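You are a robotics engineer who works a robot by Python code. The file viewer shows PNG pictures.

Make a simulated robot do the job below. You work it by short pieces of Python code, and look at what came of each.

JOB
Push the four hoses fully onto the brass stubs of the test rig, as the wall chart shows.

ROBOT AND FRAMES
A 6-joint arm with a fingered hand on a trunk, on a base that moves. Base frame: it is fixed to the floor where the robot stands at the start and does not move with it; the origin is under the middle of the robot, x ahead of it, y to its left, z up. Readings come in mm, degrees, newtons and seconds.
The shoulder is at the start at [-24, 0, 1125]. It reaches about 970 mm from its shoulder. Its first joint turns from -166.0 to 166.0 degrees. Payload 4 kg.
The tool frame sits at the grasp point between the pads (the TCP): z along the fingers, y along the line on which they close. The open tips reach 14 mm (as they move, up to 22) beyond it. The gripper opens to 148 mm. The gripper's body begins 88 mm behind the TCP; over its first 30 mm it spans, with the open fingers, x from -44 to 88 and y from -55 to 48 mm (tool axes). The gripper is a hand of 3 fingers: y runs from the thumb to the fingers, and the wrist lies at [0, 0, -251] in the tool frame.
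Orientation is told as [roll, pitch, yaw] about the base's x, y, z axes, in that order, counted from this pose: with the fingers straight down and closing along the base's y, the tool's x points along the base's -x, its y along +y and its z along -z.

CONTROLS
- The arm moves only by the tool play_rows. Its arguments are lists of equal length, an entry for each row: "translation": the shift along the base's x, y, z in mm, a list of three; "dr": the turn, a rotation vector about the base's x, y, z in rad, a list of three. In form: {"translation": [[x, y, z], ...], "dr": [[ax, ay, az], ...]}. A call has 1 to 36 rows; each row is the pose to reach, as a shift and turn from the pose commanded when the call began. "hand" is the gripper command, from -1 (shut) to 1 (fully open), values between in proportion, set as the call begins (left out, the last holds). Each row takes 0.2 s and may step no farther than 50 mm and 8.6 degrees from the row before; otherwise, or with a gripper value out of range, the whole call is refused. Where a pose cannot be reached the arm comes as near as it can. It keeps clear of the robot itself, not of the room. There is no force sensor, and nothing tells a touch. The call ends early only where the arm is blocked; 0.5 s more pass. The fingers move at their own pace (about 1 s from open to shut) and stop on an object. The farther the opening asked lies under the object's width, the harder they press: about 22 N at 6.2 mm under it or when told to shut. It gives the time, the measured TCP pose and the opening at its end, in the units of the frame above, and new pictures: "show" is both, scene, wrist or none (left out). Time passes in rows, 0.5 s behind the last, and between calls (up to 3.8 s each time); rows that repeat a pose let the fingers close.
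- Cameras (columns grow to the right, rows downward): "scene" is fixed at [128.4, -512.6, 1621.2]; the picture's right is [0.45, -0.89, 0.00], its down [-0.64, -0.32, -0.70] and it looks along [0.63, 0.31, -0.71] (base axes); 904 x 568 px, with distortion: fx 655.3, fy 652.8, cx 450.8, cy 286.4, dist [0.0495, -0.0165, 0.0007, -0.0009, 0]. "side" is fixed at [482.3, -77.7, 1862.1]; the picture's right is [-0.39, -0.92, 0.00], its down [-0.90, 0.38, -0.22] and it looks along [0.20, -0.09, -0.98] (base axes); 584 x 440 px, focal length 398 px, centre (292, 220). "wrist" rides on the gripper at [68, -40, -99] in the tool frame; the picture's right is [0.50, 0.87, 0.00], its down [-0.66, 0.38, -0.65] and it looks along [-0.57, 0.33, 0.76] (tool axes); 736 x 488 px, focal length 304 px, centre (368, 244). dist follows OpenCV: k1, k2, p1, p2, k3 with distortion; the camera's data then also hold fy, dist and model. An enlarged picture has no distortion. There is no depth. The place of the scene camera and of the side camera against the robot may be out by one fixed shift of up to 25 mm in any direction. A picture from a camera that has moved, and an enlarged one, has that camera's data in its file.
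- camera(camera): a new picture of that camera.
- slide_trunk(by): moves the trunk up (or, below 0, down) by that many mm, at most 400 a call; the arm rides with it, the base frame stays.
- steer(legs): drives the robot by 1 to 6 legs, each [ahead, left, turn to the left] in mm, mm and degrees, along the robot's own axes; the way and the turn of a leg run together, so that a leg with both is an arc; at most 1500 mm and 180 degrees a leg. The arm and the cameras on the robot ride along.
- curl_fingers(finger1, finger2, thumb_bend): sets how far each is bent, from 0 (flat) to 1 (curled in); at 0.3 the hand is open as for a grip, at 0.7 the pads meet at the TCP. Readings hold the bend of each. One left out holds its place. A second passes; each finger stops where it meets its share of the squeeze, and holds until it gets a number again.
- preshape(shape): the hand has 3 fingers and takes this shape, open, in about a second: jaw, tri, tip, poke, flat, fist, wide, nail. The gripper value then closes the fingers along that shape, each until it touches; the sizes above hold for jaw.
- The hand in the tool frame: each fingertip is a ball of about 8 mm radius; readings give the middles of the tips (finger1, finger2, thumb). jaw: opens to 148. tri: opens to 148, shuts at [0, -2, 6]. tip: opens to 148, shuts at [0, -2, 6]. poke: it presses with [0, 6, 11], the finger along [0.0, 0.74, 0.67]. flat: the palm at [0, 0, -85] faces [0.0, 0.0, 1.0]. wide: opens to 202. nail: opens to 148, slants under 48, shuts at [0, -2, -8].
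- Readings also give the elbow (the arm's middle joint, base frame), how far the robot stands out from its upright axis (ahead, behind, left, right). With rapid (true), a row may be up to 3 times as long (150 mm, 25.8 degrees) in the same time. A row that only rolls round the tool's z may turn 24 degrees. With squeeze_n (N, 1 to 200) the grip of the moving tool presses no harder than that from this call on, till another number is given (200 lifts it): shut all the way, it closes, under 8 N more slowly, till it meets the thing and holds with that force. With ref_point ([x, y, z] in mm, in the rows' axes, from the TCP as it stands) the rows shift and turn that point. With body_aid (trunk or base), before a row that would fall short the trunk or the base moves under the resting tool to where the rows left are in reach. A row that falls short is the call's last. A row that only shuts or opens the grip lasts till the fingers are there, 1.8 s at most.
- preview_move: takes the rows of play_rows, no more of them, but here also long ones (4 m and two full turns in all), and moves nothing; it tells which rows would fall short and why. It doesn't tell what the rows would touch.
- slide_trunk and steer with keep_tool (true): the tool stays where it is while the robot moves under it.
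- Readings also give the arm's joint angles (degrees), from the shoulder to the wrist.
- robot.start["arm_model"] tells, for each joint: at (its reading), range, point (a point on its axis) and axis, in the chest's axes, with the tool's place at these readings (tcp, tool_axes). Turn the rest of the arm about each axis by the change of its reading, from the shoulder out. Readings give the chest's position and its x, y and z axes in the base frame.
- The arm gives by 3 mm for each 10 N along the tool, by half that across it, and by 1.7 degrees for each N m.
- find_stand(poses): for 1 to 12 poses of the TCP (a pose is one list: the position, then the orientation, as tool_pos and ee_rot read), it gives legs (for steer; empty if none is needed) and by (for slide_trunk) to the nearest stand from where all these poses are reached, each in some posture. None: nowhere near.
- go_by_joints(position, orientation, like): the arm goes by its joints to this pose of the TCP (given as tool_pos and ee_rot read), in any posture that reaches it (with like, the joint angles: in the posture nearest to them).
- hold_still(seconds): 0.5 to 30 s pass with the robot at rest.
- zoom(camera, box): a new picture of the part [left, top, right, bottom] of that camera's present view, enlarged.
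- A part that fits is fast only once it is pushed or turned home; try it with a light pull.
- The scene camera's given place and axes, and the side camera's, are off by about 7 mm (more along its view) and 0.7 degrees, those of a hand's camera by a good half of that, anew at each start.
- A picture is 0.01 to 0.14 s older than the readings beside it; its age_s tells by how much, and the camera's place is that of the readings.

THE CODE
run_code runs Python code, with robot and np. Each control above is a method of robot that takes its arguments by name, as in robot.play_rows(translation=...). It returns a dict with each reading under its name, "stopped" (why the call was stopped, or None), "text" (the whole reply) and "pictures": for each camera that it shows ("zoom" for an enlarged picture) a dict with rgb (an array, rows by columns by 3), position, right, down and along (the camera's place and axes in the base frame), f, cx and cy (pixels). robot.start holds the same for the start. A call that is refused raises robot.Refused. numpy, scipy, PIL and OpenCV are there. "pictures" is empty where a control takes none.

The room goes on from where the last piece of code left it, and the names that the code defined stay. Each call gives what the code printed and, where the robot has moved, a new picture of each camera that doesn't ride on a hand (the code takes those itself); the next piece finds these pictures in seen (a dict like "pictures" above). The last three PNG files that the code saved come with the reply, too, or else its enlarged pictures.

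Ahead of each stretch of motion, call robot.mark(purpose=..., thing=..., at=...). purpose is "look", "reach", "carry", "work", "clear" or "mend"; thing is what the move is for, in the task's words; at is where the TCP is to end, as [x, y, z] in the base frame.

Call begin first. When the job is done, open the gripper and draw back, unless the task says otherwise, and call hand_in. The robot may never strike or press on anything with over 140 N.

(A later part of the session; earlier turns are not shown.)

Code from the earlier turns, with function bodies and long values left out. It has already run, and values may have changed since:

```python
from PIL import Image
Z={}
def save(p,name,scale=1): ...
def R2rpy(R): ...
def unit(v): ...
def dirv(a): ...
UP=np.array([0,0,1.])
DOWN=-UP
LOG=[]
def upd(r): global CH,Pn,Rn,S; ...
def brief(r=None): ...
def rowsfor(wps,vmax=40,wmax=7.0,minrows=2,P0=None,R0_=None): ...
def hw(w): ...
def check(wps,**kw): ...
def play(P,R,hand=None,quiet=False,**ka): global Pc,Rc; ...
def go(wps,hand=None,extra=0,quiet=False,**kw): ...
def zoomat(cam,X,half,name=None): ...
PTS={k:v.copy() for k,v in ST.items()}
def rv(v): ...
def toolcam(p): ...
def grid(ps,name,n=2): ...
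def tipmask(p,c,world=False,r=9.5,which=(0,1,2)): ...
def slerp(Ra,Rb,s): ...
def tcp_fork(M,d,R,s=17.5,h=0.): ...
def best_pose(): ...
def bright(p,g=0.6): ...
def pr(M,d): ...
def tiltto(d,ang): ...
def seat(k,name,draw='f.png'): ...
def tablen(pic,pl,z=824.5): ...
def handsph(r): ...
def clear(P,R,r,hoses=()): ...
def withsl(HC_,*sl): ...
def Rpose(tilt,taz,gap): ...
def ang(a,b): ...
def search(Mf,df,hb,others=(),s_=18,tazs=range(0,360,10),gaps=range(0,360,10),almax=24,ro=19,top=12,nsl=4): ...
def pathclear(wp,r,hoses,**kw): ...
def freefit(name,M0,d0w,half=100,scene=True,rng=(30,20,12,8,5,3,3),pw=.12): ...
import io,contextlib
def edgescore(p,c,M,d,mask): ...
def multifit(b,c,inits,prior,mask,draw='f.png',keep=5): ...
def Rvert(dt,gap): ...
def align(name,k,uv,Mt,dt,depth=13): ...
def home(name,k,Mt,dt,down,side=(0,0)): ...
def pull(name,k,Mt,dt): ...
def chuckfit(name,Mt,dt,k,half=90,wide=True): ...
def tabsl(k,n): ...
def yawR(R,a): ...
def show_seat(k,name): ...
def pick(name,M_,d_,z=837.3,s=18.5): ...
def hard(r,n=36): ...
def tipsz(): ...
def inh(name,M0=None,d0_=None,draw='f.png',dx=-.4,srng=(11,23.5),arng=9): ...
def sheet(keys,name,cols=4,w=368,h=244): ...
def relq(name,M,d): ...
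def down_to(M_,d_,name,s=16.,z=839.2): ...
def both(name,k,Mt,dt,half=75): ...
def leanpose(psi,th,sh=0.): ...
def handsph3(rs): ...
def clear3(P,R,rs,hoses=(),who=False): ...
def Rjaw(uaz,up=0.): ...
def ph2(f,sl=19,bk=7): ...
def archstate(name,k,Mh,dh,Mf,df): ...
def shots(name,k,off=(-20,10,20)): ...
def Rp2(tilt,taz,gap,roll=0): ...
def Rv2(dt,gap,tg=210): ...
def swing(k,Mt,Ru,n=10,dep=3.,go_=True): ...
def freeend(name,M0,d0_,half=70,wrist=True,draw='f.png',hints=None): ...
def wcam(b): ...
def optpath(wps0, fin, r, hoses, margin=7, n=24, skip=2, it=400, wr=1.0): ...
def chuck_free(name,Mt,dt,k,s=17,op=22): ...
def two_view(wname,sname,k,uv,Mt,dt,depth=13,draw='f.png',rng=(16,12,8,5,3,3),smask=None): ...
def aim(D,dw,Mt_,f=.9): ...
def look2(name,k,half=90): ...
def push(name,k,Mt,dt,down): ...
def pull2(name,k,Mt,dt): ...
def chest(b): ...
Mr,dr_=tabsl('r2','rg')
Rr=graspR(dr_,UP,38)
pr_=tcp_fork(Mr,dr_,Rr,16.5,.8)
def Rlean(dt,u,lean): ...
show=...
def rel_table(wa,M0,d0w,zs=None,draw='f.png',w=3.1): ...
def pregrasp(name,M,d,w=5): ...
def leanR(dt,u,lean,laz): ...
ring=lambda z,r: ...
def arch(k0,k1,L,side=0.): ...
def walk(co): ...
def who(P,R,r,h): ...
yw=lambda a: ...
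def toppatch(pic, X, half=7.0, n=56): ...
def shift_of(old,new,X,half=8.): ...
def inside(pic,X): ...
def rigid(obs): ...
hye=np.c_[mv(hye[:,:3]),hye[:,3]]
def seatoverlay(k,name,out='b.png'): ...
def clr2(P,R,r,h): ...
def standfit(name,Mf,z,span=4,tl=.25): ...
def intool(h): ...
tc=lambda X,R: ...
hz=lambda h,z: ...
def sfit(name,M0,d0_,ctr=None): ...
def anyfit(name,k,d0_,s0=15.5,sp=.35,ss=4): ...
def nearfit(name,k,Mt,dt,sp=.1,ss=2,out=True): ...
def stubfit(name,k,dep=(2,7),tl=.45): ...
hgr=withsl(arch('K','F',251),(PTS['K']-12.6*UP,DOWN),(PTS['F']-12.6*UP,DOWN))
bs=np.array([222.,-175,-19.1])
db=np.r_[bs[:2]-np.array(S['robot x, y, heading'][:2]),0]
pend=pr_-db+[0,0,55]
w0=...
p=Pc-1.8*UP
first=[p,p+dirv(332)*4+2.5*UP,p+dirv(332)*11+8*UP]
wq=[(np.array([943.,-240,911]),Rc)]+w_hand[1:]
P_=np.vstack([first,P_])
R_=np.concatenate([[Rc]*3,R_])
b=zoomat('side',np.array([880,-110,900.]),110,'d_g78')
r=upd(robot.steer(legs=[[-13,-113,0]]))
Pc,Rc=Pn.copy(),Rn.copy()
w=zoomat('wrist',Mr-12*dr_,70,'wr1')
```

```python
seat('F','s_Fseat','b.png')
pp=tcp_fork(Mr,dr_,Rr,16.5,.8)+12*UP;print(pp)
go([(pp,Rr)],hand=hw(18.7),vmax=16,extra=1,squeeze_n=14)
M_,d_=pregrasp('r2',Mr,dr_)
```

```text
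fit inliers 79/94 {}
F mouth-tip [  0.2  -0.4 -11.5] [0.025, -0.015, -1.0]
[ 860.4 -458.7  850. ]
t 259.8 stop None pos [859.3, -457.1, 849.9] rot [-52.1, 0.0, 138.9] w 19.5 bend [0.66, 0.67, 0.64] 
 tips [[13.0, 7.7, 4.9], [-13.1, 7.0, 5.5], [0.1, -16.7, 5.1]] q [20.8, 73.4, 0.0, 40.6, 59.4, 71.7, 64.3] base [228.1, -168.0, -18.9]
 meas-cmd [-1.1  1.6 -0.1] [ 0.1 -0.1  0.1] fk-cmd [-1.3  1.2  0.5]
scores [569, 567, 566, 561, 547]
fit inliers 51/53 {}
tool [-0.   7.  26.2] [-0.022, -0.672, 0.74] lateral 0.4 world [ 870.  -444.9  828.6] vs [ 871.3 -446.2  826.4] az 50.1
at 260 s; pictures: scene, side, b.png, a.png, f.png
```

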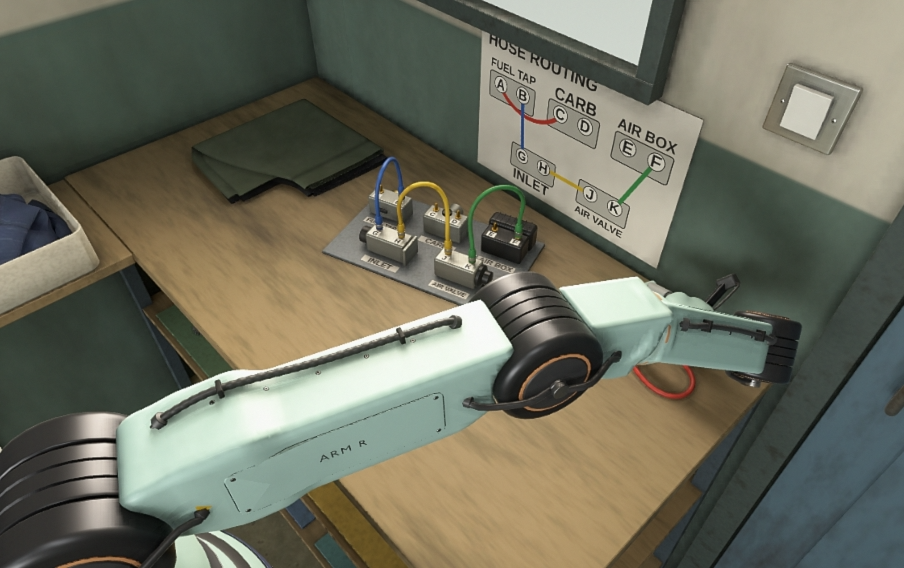

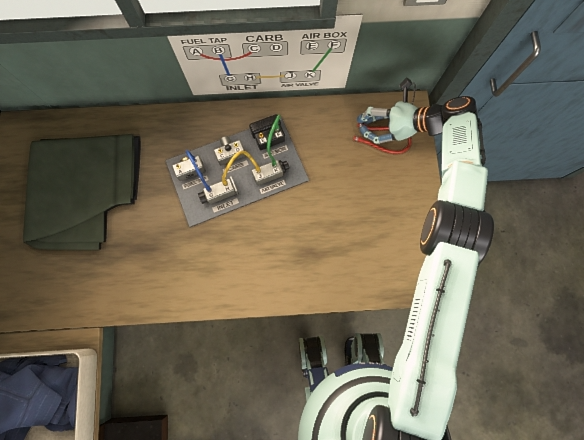

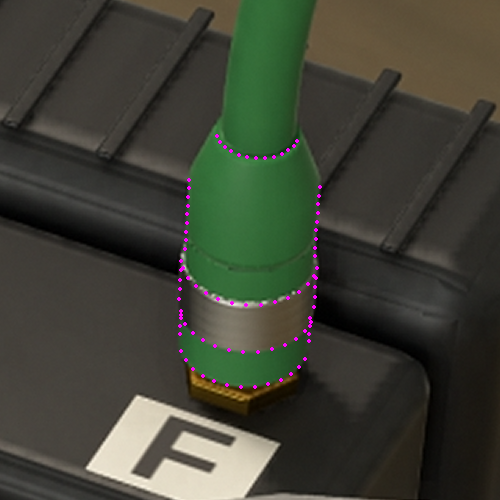

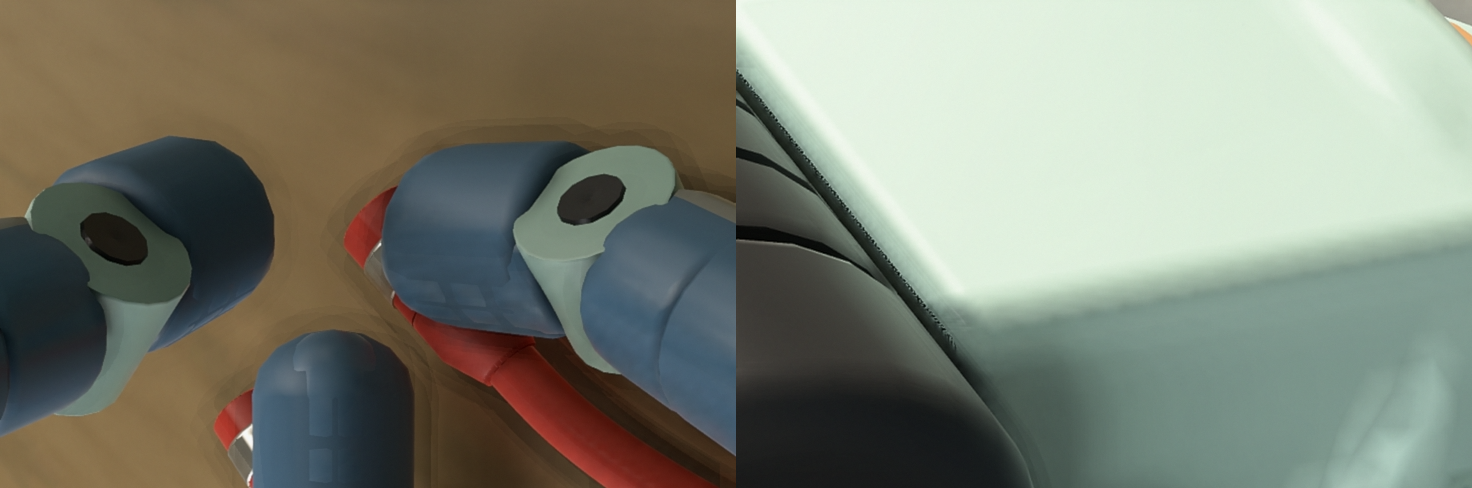

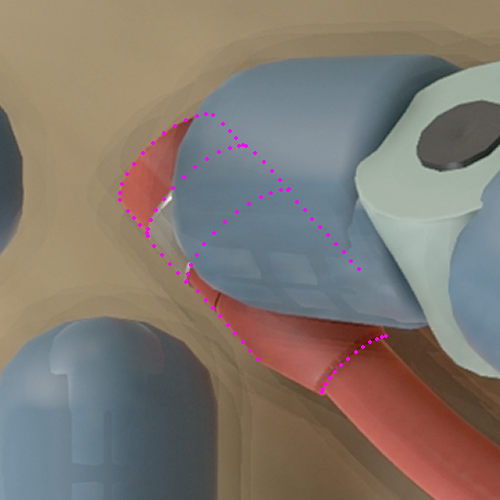

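```python
def card(pic,X,half=13,n=520):
    return np.clip(toppatch(pic,X,half,n)[0],0,255).astype(np.uint8)
tiles=[]
for k,old in(('F','s_g55f'),('K','s_g56')):
    new=zoomat('scene',PTS[k],22,'s_%snow'%k);X=PTS[k]-8*UP
    A_=card(Z[old],X);B_=card(new,X);tiles.append(np.hstack([A_[:,60:460],B_[:,60:460],((A_.astype(int)+B_)//2).astype(np.uint8)[:,60:460]]))
Image.fromarray(np.vstack(tiles)).save('a.png')
for k in 'KJHGB':seat(k,'s_%sseat'%k,None)
```

```text
fit inliers 77/91 {}
K mouth-tip [  0.1  -0.3 -12.6] [0.012, 0.008, -1.0]
fit inliers 81/93 {}
J mouth-tip [  0.1  -0.2 -12.6] [0.012, -0.015, -1.0]
fit inliers 79/92 {}
H mouth-tip [  0.1  -0.3 -12.4] [0.023, 0.014, -1.0]
fit inliers 78/92 {}
G mouth-tip [  0.1  -0.1 -12.6] [-0.014, 0.001, -1.0]
fit inliers 55/62 {}
B mouth-tip [  0.2  -0.4 -12.2] [0.023, 0.01, -1.0]
at 260 s; pictures: a.png
```

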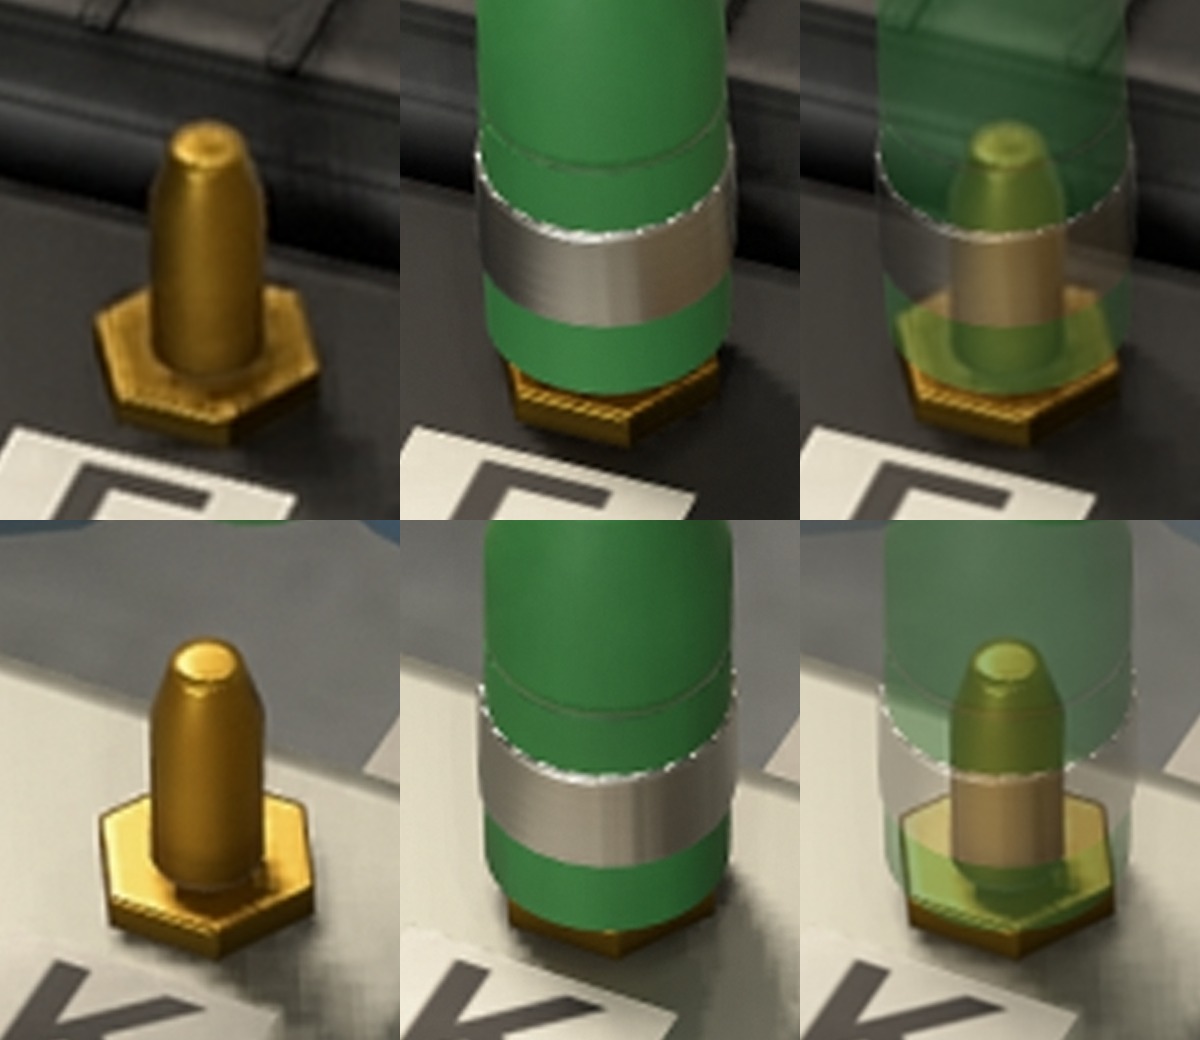

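```python
down_to(M_,d_,'r3',s=15.5,z=839.1)
M2,d2=relq('r3',Mr+[-.5,.5,0],dr_)
```

```text
[  1.1   0.3 -13. ] [ 861.5 -458.4  839.1]
t 261.2 stop None pos [861.0, -457.5, 838.8] rot [-52.1, -0.1, 138.9] w 15.8 bend [0.66, 0.66, 0.66] 
 tips [[14.9, 7.7, 6.2], [-13.6, 7.6, 5.9], [0.1, -15.0, 4.9]] q [20.7, 75.3, 0.0, 38.5, 59.3, 71.8, 64.6] base [228.1, -168.0, -18.9]
 meas-cmd [-0.5  0.9 -0.3] [0.1 0.  0.1] fk-cmd [-1.5  1.  -0.1]
[829.  829.3] [ 860.5 -457.4  838.9]
scores [705, 704, 704, 703, 697]
fit inliers 56/59 {}
[-0.8 -1.1 18.8] [-0.008, -0.68, 0.733] s 15.3 Q-pm [-1.3  1.7  1.5] [-0.9  1.  -2.3]
at 261 s; pictures: scene, side, a.png, f.png
```

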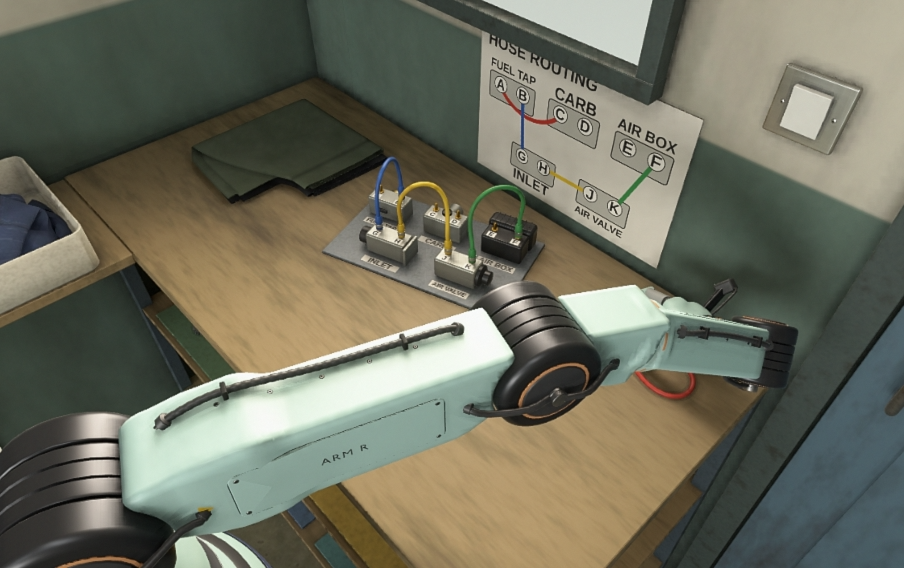

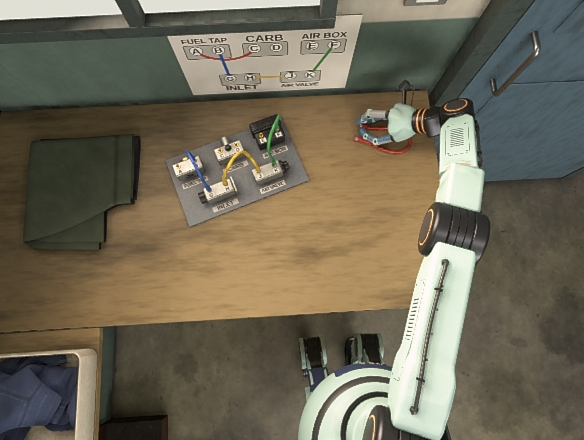

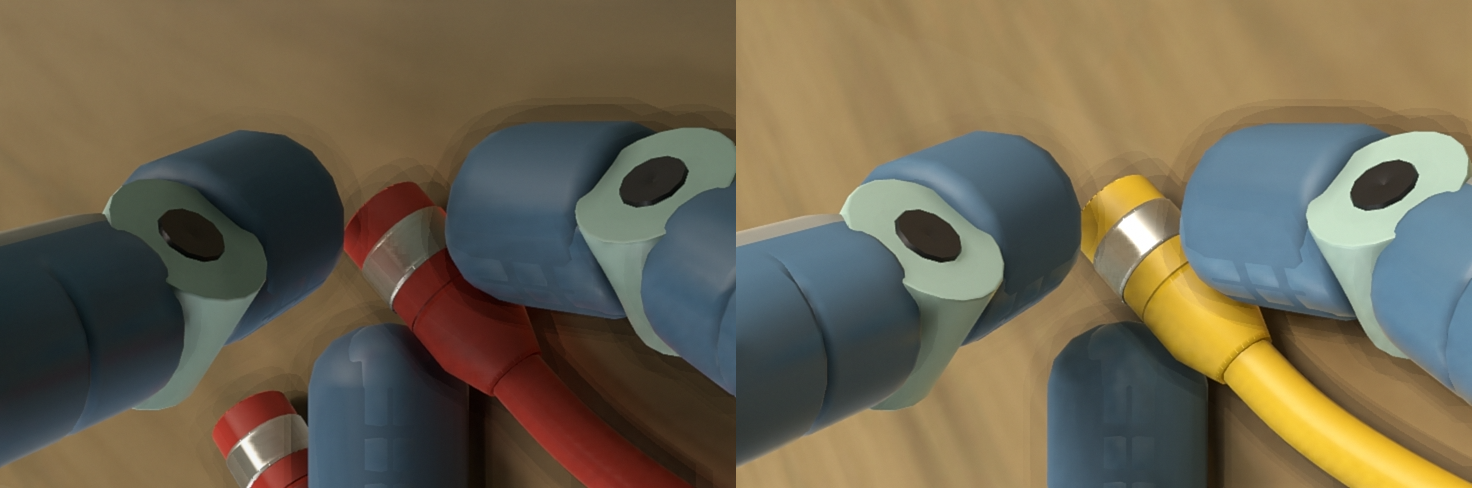

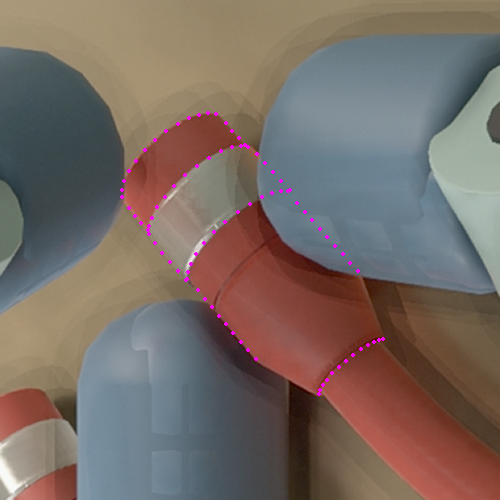

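```python
for l in LOG:
    if 180<l['time']<189.5: print(l['time'],l['tool_pos'],l['ee_rot'],l['gripper_width'],l['bend'],l['fingertips'])
upd(robot.curl_fingers(finger1=.685,finger2=.685));brief()
a=zoomat('wrist',Pn+Rn@[0,0,10],100,'r4');save(bright(a,.8),'a.png')
```

```text
180.4 [718.7, -474.3, 889.6] [-52.1, -0.1, 150.2] 19.5 [0.65, 0.65, 0.65] [[14.8, 9.0, 6.5], [-15.4, 8.4, 5.9], [-0.2, -17.3, 5.6]]
181.6 [723.4, -462.7, 852.6] [-52.0, 0.0, 150.1] 19.5 [0.65, 0.65, 0.65] [[14.8, 9.0, 6.5], [-15.4, 8.4, 5.9], [-0.2, -17.3, 5.6]]
182.8 [721.8, -464.9, 838.1] [-52.0, 0.0, 150.1] 15.1 [0.66, 0.66, 0.66] [[14.1, 6.9, 6.2], [-13.2, 7.0, 7.1], [0.5, -15.3, 6.6]]
183.9 [721.5, -465.2, 838.4] [-52.0, 0.0, 150.1] 10.2 [0.66, 0.66, 0.66] [[11.9, 7.5, 6.7], [-12.4, 6.6, 6.8], [0.5, -15.3, 6.6]]
185.2 [718.5, -465.4, 843.2] [-52.0, 0.0, 150.1] 11.1 [0.66, 0.66, 0.66] [[11.7, 8.3, 7.4], [-12.1, 7.8, 6.9], [0.5, -15.3, 6.6]]
186.0 [718.7, -465.3, 843.3] [-52.0, 0.0, 150.1] 5.0 [0.69, 0.68, 0.66] [[10.5, 2.3, 6.0], [-11.5, 1.5, 7.0], [0.5, -15.3, 6.6]]
189.3 [723.4, -460.4, 904.6] [32.3, 1.1, 150.0] 5.7 [0.69, 0.68, 0.66] [[10.0, 2.9, 6.3], [-10.7, 2.3, 7.4], [0.5, -15.3, 6.6]]
t 262.3 stop None pos [861.0, -457.6, 839.0] rot [-52.1, -0.1, 138.9] w 9.6 bend [0.67, 0.66, 0.66] 
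 tips [[11.4, 5.9, 6.5], [-12.7, 7.1, 7.4], [0.1, -15.0, 4.9]] q [20.7, 75.3, 0.0, 38.5, 59.3, 71.8, 64.6] base [228.1, -168.0, -18.9]
at 262 s; pictures: scene, side, a.png
```

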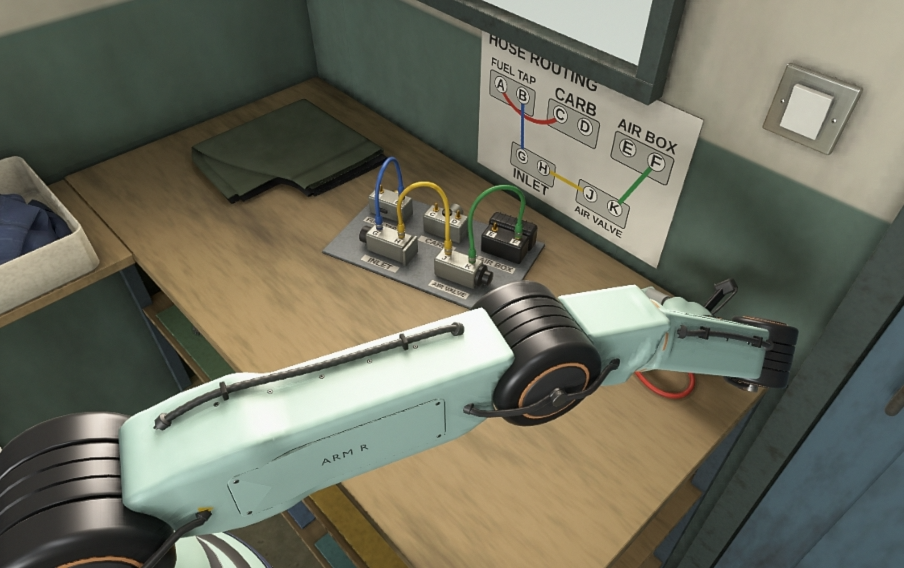

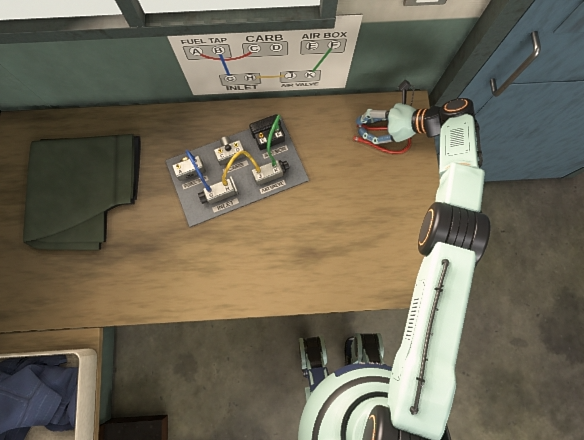

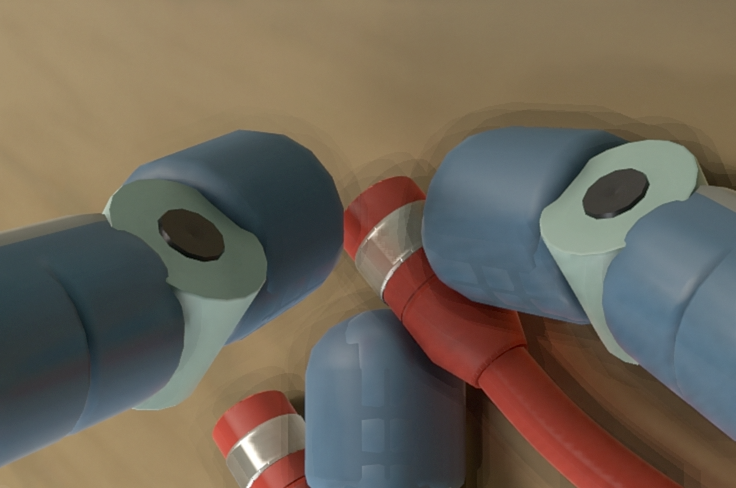

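```python
robot.mark(purpose='carry',thing='red hose, first end to stub A',at=(PTS['A']+35*UP).tolist())
p=Pc.copy();play([p+UP*h for h in(1,2.4,4.5,6.5)],[Rc]*4,squeeze_n=200)
upd(robot.curl_fingers(finger1=.69,finger2=.69));brief()
Mi,di=inh('r5',None,d2,srng=(12,22),arng=12);grid([bright(Z['r5'],.8)],'a.png',1)
```

```text
t 263.4 stop None pos [861.9, -459.3, 845.8] rot [-52.1, 0.0, 138.9] w 11.5 bend [0.66, 0.69, 0.66] 
 tips [[12.9, 8.1, 6.7], [-9.0, 3.9, 5.9], [0.1, -15.0, 4.9]] q [20.8, 74.8, 0.0, 38.4, 59.2, 72.1, 65.1] base [228.1, -168.0, -18.9]
 meas-cmd [ 0.4 -0.9  0.2] [ 0.1 -0.1  0.1] fk-cmd [-0.5 -0.9  0.2]
t 264.7 stop None pos [861.9, -459.2, 845.5] rot [-52.1, -0.1, 138.9] w 10.7 bend [0.66, 0.68, 0.66] 
 tips [[12.1, 6.9, 6.4], [-10.3, 4.9, 6.0], [0.1, -15.0, 4.9]] q [20.8, 74.9, 0.0, 38.4, 59.2, 72.1, 65.1] base [228.1, -168.0, -18.9]
scores [704, 700, 698, 688, 688]
fit inliers 124/134 {}
mouth [ 1.1 -2.6 20.2] alpha 44.9 side 2.7 s 15.9 e 3.9 half 11.2
at 265 s; pictures: scene, side, f.png, a.png
```

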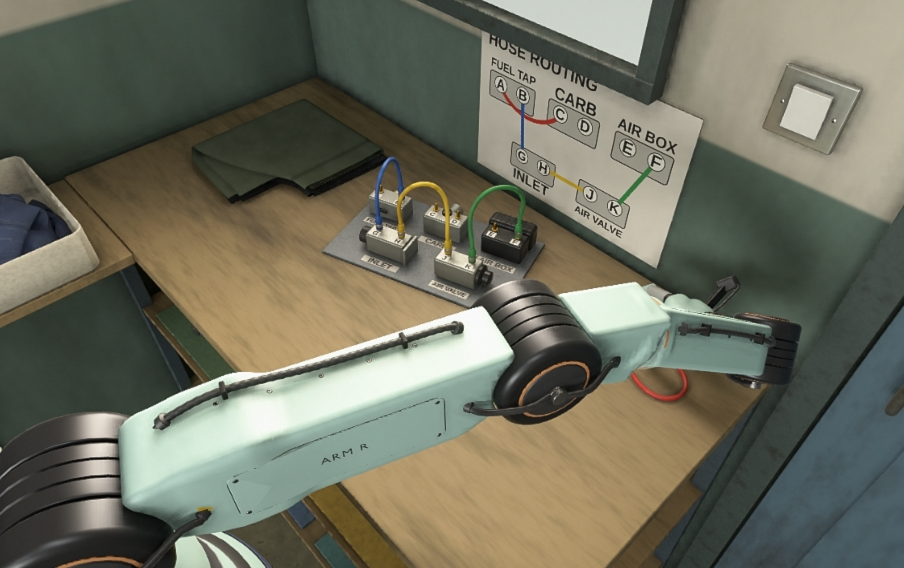

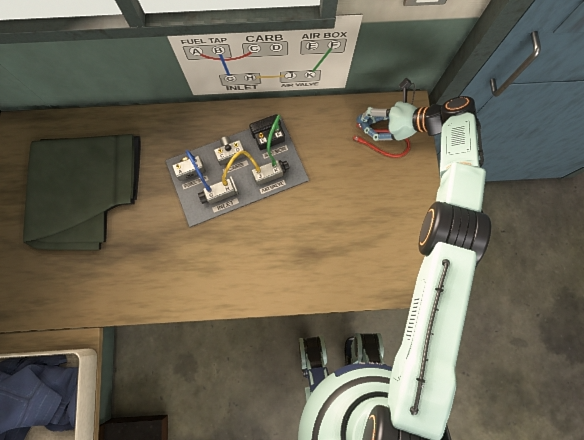

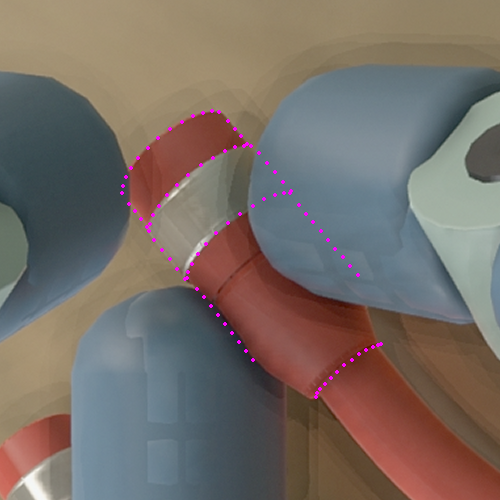

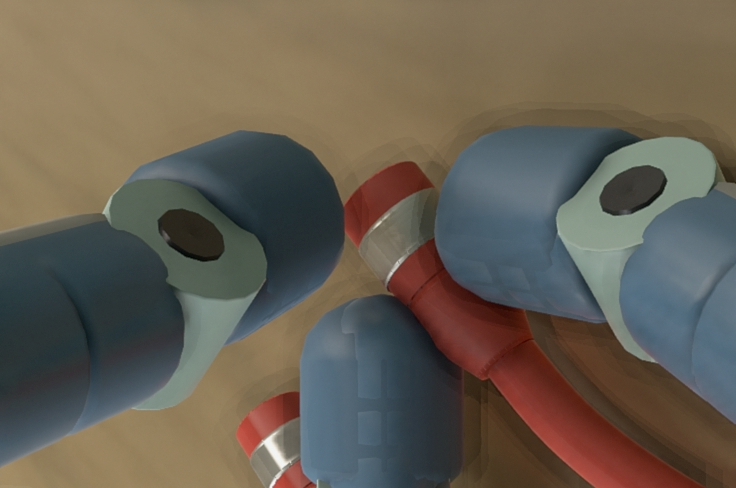

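```python
upd(robot.curl_fingers(finger1=.695,finger2=.695));brief()
Mi,di=inh('r6',None,di,srng=(12,22),arng=12);grid([bright(Z['r6'],.8)],'a.png',1)
```

```text
t 267.2 stop None pos [861.6, -458.6, 847.5] rot [-52.3, 0.1, 139.0] w 6.8 bend [0.69, 0.68, 0.66] 
 tips [[9.0, 4.9, 5.5], [-10.3, 4.9, 6.0], [0.1, -15.0, 4.9]] q [20.8, 74.7, 0.0, 38.3, 59.3, 72.3, 65.2] base [228.1, -168.0, -18.9]
scores [237, 236, 235, 219, 204]
fit inliers 95/101 {}
mouth [-0.1 -0.4 20.8] alpha 36.4 side 4.0 s 15.2 e 4.7 half 9.7
at 267 s; pictures: scene, side, f.png, a.png
```

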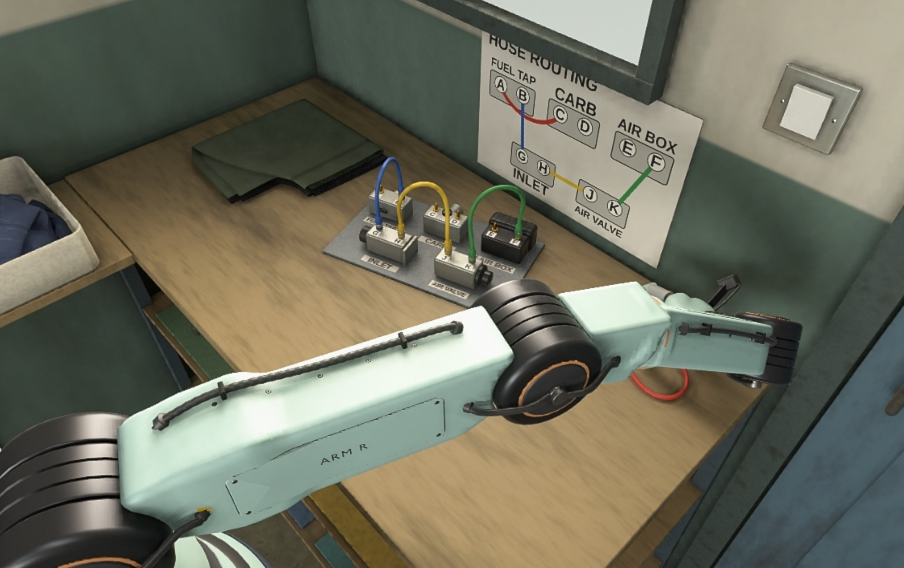

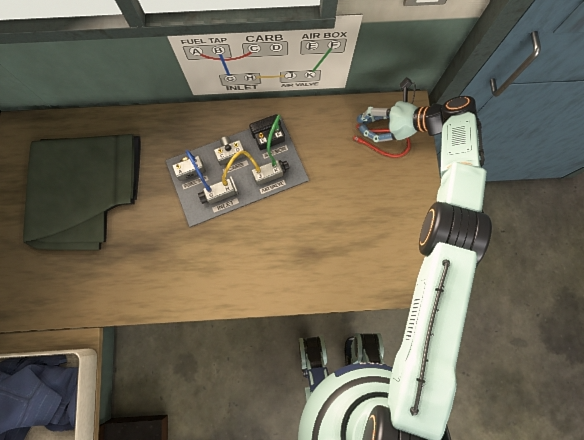

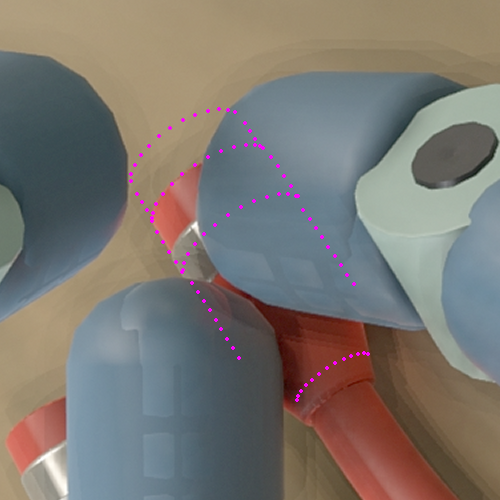

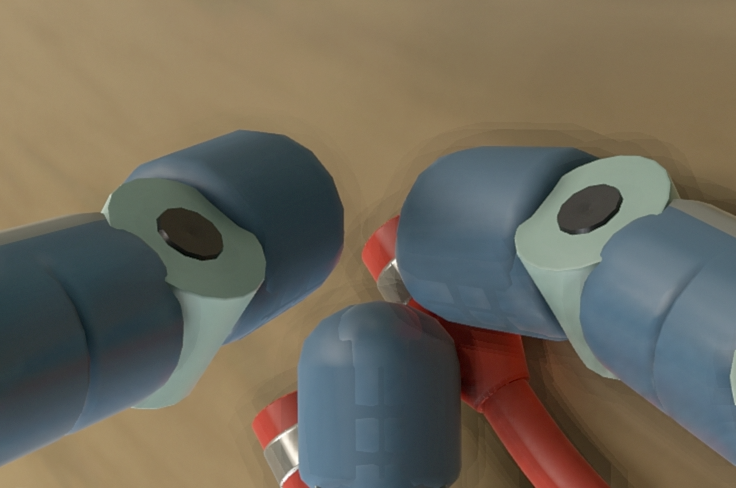

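```python
robot.mark(purpose='mend',thing='red hose, pinch anew',at=pr_.tolist())
play([Pc+UP*1.5]*2,[Rc]*2,hand=hw(18.7),squeeze_n=6)
wa=zoomat('wrist',Pn+Rn@[0,8,18],100,'wr7');save(bright(wa,.8),'a.png')
best=[]
for az_ in(42,46,50,54):
    with contextlib.redirect_stdout(io.StringIO()):
        M_,d_=rel_table(wa,Mr+[0,0,0],dirv(az_),w=4.6,draw=None)
    best.append((edgescore(bright(wa),toolcam(wa),M_,d_,tipmask(wa,toolcam(wa))),az_,M_,d_));print(round(best[-1][0]),az_,best_pose()+Rn@M_,np.degrees(np.arctan2(*(Rn@d_)[[1,0]])).round(1))
_,az_,M_,d_=max(best,key=lambda x:x[0]);Mr2=best_pose()+Rn@M_;dr2=unit((Rn@d_)*[1,1,0])
M_,d_=rel_table(wa,Mr2,dr2,w=1.6);print(M_,d_.round(3).tolist(),np.degrees(np.arctan2(*(Rn@d_)[[1,0]])).round(1))
```

```text
t 268.4 stop None pos [861.4, -459.9, 846.0] rot [-52.0, 0.1, 138.9] w 21.2 bend [0.65, 0.61, 0.65] 
 tips [[15.3, 9.3, 6.1], [-19.5, 13.1, 6.0], [-0.3, -16.4, 6.0]] q [20.8, 74.8, 0.0, 38.2, 59.1, 72.2, 65.3] base [228.1, -168.0, -18.9]
 meas-cmd [-0.1 -1.5 -1.1] [-0.1 -0.1  0.1] fk-cmd [-0.3 -1.2 -0.4]
1040 42 [ 866.9 -442.1  827.9] 47.1
1040 46 [ 866.9 -442.1  827.9] 47.1
1041 50 [ 866.9 -442.1  827.9] 47.2
1040 54 [ 866.9 -442.2  827.9] 47.1
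scores [1041, 1041, 1040, 1040, 1040]
fit inliers 78/84 {}
[-7.4  4.1 24.7] [0.03, -0.665, 0.747] 47.2
at 268 s; pictures: scene, side, a.png, f.png
```

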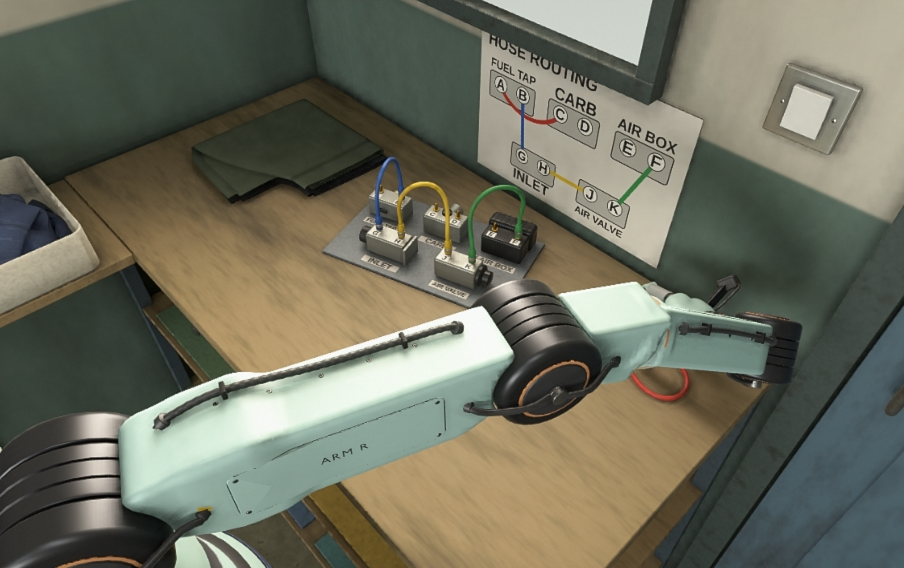

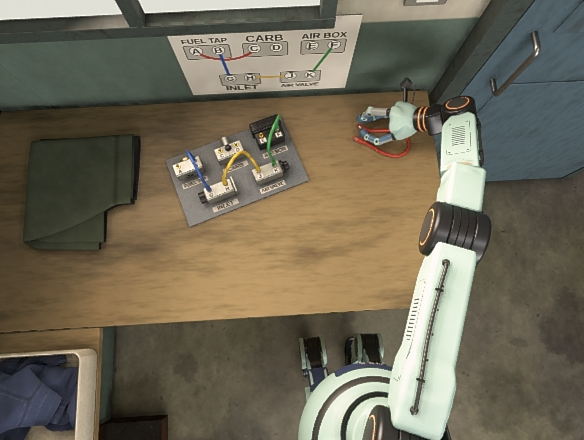

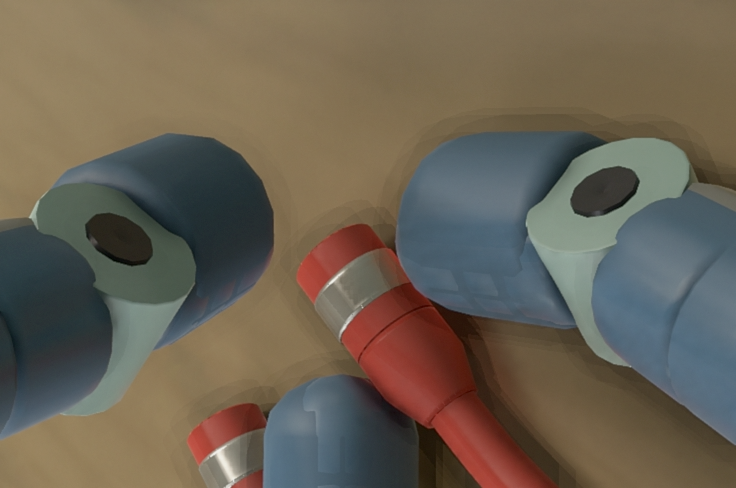

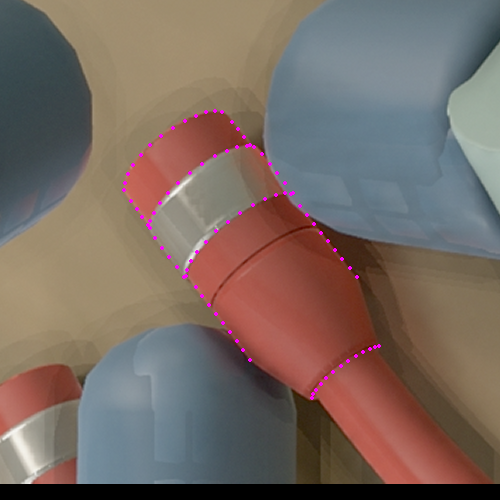

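```python
Mr1=np.array([839,-418,826.4]);w1=zoomat('wrist',Mr1-15*dirv(51),75,'wr7b');b1=zoomat('side',(Mr1+Mr2)/2-40*dirv(50),60,'d_r7');save(b1,'b.png',1.5);save(bright(w1,.8),'a.png')
best=[]
for az_ in(46,51,56):
    with contextlib.redirect_stdout(io.StringIO()):
        Ma,da=rel_table(w1,Mr1,dirv(az_),w=4.6,draw=None)
    print(round(edgescore(bright(w1),toolcam(w1),Ma,da,tipmask(w1,toolcam(w1)))),best_pose()+Rn@Ma,np.degrees(np.arctan2(*(Rn@da)[[1,0]])).round(1),Ma-M_)
Ma,da=rel_table(w1,Mr1,dirv(51),w=4.6)
```

```text
607 [ 840.  -420.2  826.8] 42.0 [-34.7   1.6  -0.2]
607 [ 840.  -420.2  826.8] 41.9 [-34.6   1.5  -0.2]
607 [ 840.  -420.2  826.8] 42.0 [-34.6   1.5  -0.2]
scores [607, 607, 607, 607, 458]
fit inliers 47/53 {}
at 269 s; pictures: b.png, a.png, f.png
```

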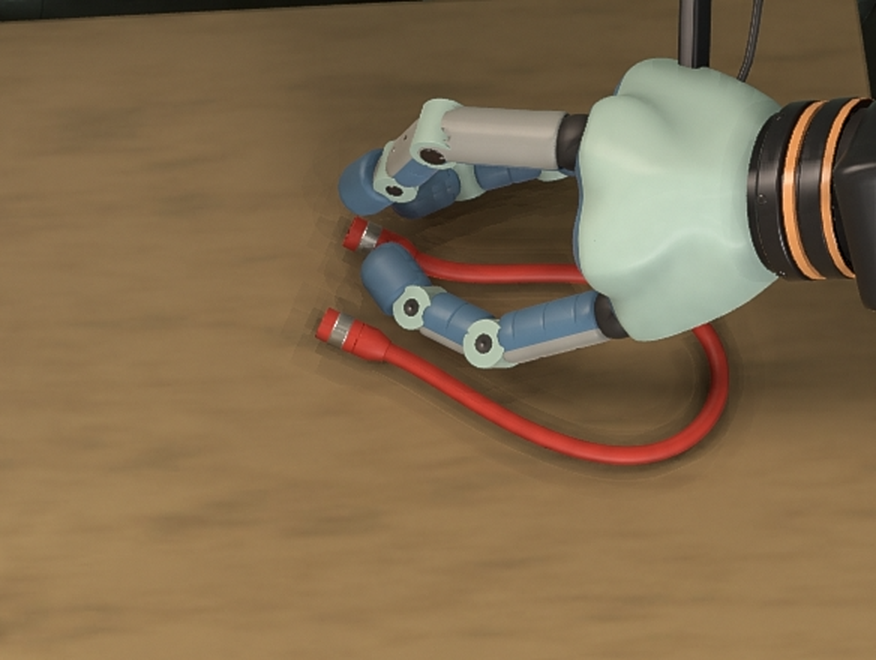

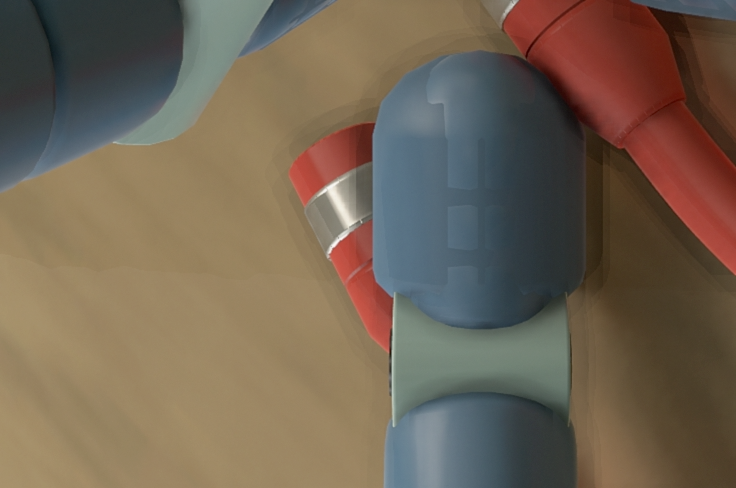

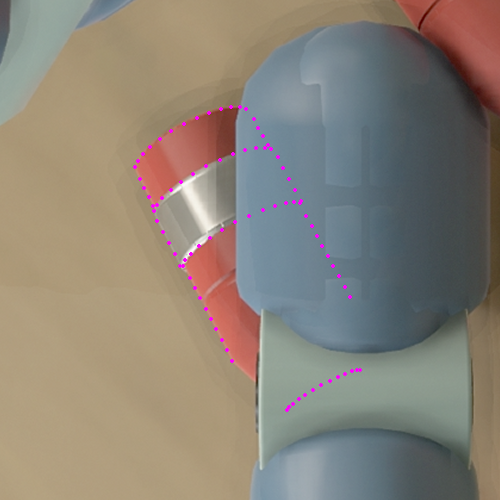

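```python
pm=np.array([-.3,7.75,6.]);sh=Rn@(M_-15.5*d_-pm);Rr2=rv(UP*np.radians(-1.6))@Rr
p=Pc+sh;p[2]=847.5;print(sh,p)
play([(Pc+p)/2+.5*UP,p],[slerp(Rc,Rr2,.5),Rr2])
Mw=Mr2.copy();M_,d_=pregrasp('r8',Mw,dirv(47.2),w=3.1)
down_to(M_,d_,'r9',s=15.5,z=838.9)
M2,d2=relq('r9',Mw,dirv(47.2))
```

```text
[-4.7  6.1 -9.6] [ 856.8 -452.3  847.5]
t 270.0 stop None pos [854.8, -451.2, 847.4] rot [-52.3, 0.1, 137.5] w 18.9 bend [0.65, 0.65, 0.65] 
 tips [[15.3, 9.3, 6.1], [-14.9, 8.7, 6.3], [-0.3, -16.4, 6.0]] q [20.6, 70.9, 0.0, 46.7, 61.2, 68.8, 61.8] base [228.1, -168.0, -18.9]
 meas-cmd [-2.   1.1 -0.1] [ 0.1 -0.3  0.3] fk-cmd [-1.2  0.7 -0. ]
scores [590, 590, 589, 556, 555]
fit inliers 48/54 {}
tool [ 3.6  7.1 24. ] [0.007, -0.622, 0.783] lateral 3.2 world [ 867.8 -443.   827.2] vs [ 866.9 -442.1  827.9] az 47.1
[  2.3  -3.1 -10.7] [ 859.  -455.4  838.9]
t 271.5 stop None pos [858.9, -455.2, 839.3] rot [-52.2, 0.0, 137.6] w 14.3 bend [0.66, 0.66, 0.66] 
 tips [[14.0, 8.5, 6.7], [-13.9, 8.5, 6.5], [-0.1, -15.5, 5.7]] q [20.7, 73.3, 0.0, 43.0, 60.7, 69.6, 63.0] base [228.1, -168.0, -18.9]
 meas-cmd [-0.1  0.2  0.4] [ 0.1 -0.1  0.4] fk-cmd [-0.9 -0.4  0. ]
[828.3 828.4] [ 858.5 -455.5  839.1]
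scores [701, 701, 700, 699, 699]
fit inliers 60/64 {}
[-0.1 -1.3 19.2] [0.042, -0.665, 0.746] s 15.9 Q-pm [-0.8  0.8  0.7] [-0.5  0.6 -1.1]
at 272 s; pictures: scene, side, a.png, f.png
```

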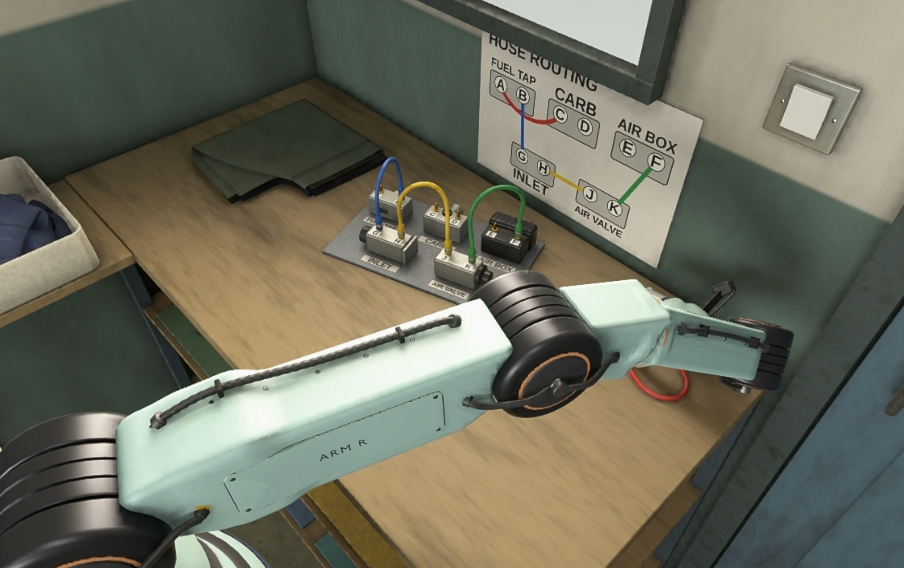

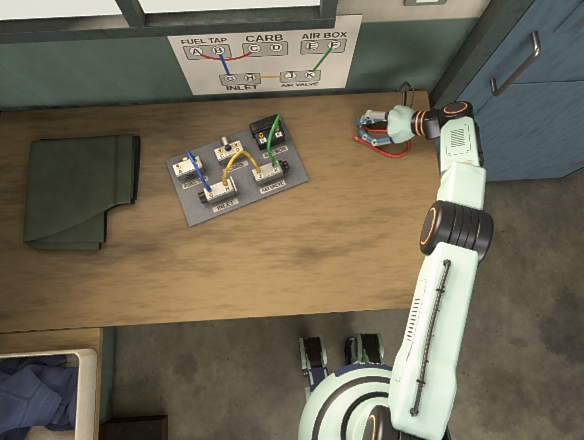

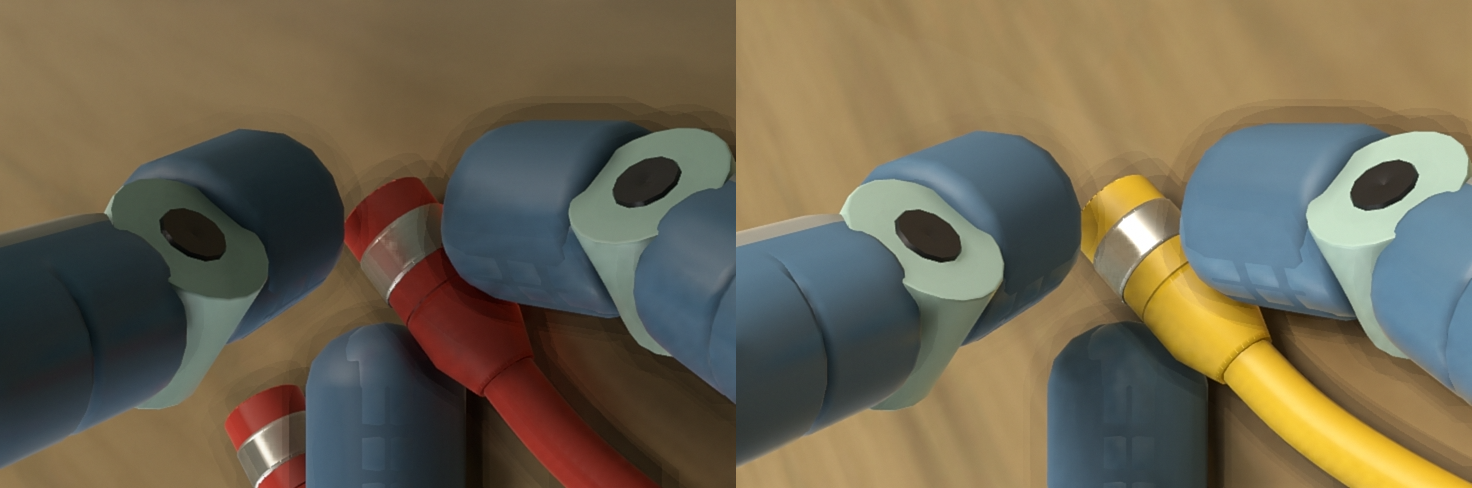

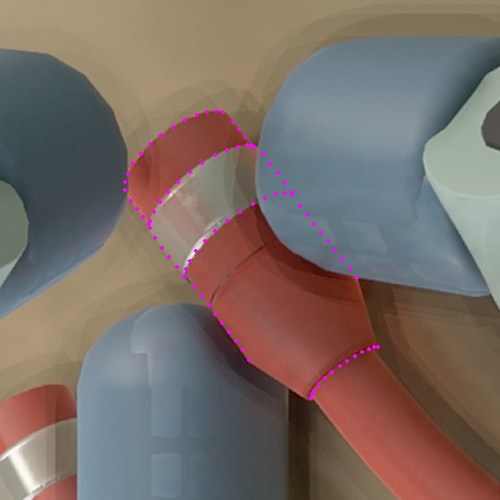

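```python
upd(robot.curl_fingers(finger1=.678,finger2=.678));brief()
Z['r10']=zoomat('wrist',Pn+Rn@[0,0,10],100,'r10')
robot.mark(purpose='carry',thing='red hose, first end to stub A',at=(PTS['A']+35*UP).tolist())
p=Pc.copy();play([p+UP*h for h in(1,2.4,4.5,6.5)],[Rc]*4,squeeze_n=200)
Mi,di=inh('r11',None,d2,srng=(12,22),arng=12);grid([bright(Z['r10'],.8),bright(Z['r11'],.8)],'a.png')
```

```text
t 272.6 stop None pos [859.1, -455.2, 838.9] rot [-52.2, 0.0, 137.6] w 10.8 bend [0.66, 0.67, 0.66] 
 tips [[12.8, 7.3, 5.8], [-11.7, 7.8, 6.0], [-0.1, -15.5, 5.7]] q [20.7, 73.3, 0.0, 43.0, 60.7, 69.5, 62.9] base [228.1, -168.0, -18.9]
t 273.9 stop None pos [858.4, -456.9, 844.3] rot [-52.2, 0.0, 137.6] w 11.8 bend [0.66, 0.68, 0.66] 
 tips [[13.4, 7.6, 6.0], [-10.6, 5.3, 6.1], [-0.1, -15.5, 5.7]] q [20.7, 72.7, 0.0, 43.1, 60.5, 69.8, 63.4] base [228.1, -168.0, -18.9]
 meas-cmd [-0.6 -1.5 -1.1] [ 0.1 -0.1  0.4] fk-cmd [ 0.1 -1.  -0.1]
scores [789, 789, 789, 787, 786]
fit inliers 134/141 {}
mouth [ 1.5 -2.3 18.9] alpha 41.9 side 5.5 s 15.3 e 2.0 half 12.1
at 274 s; pictures: scene, side, f.png, a.png
```

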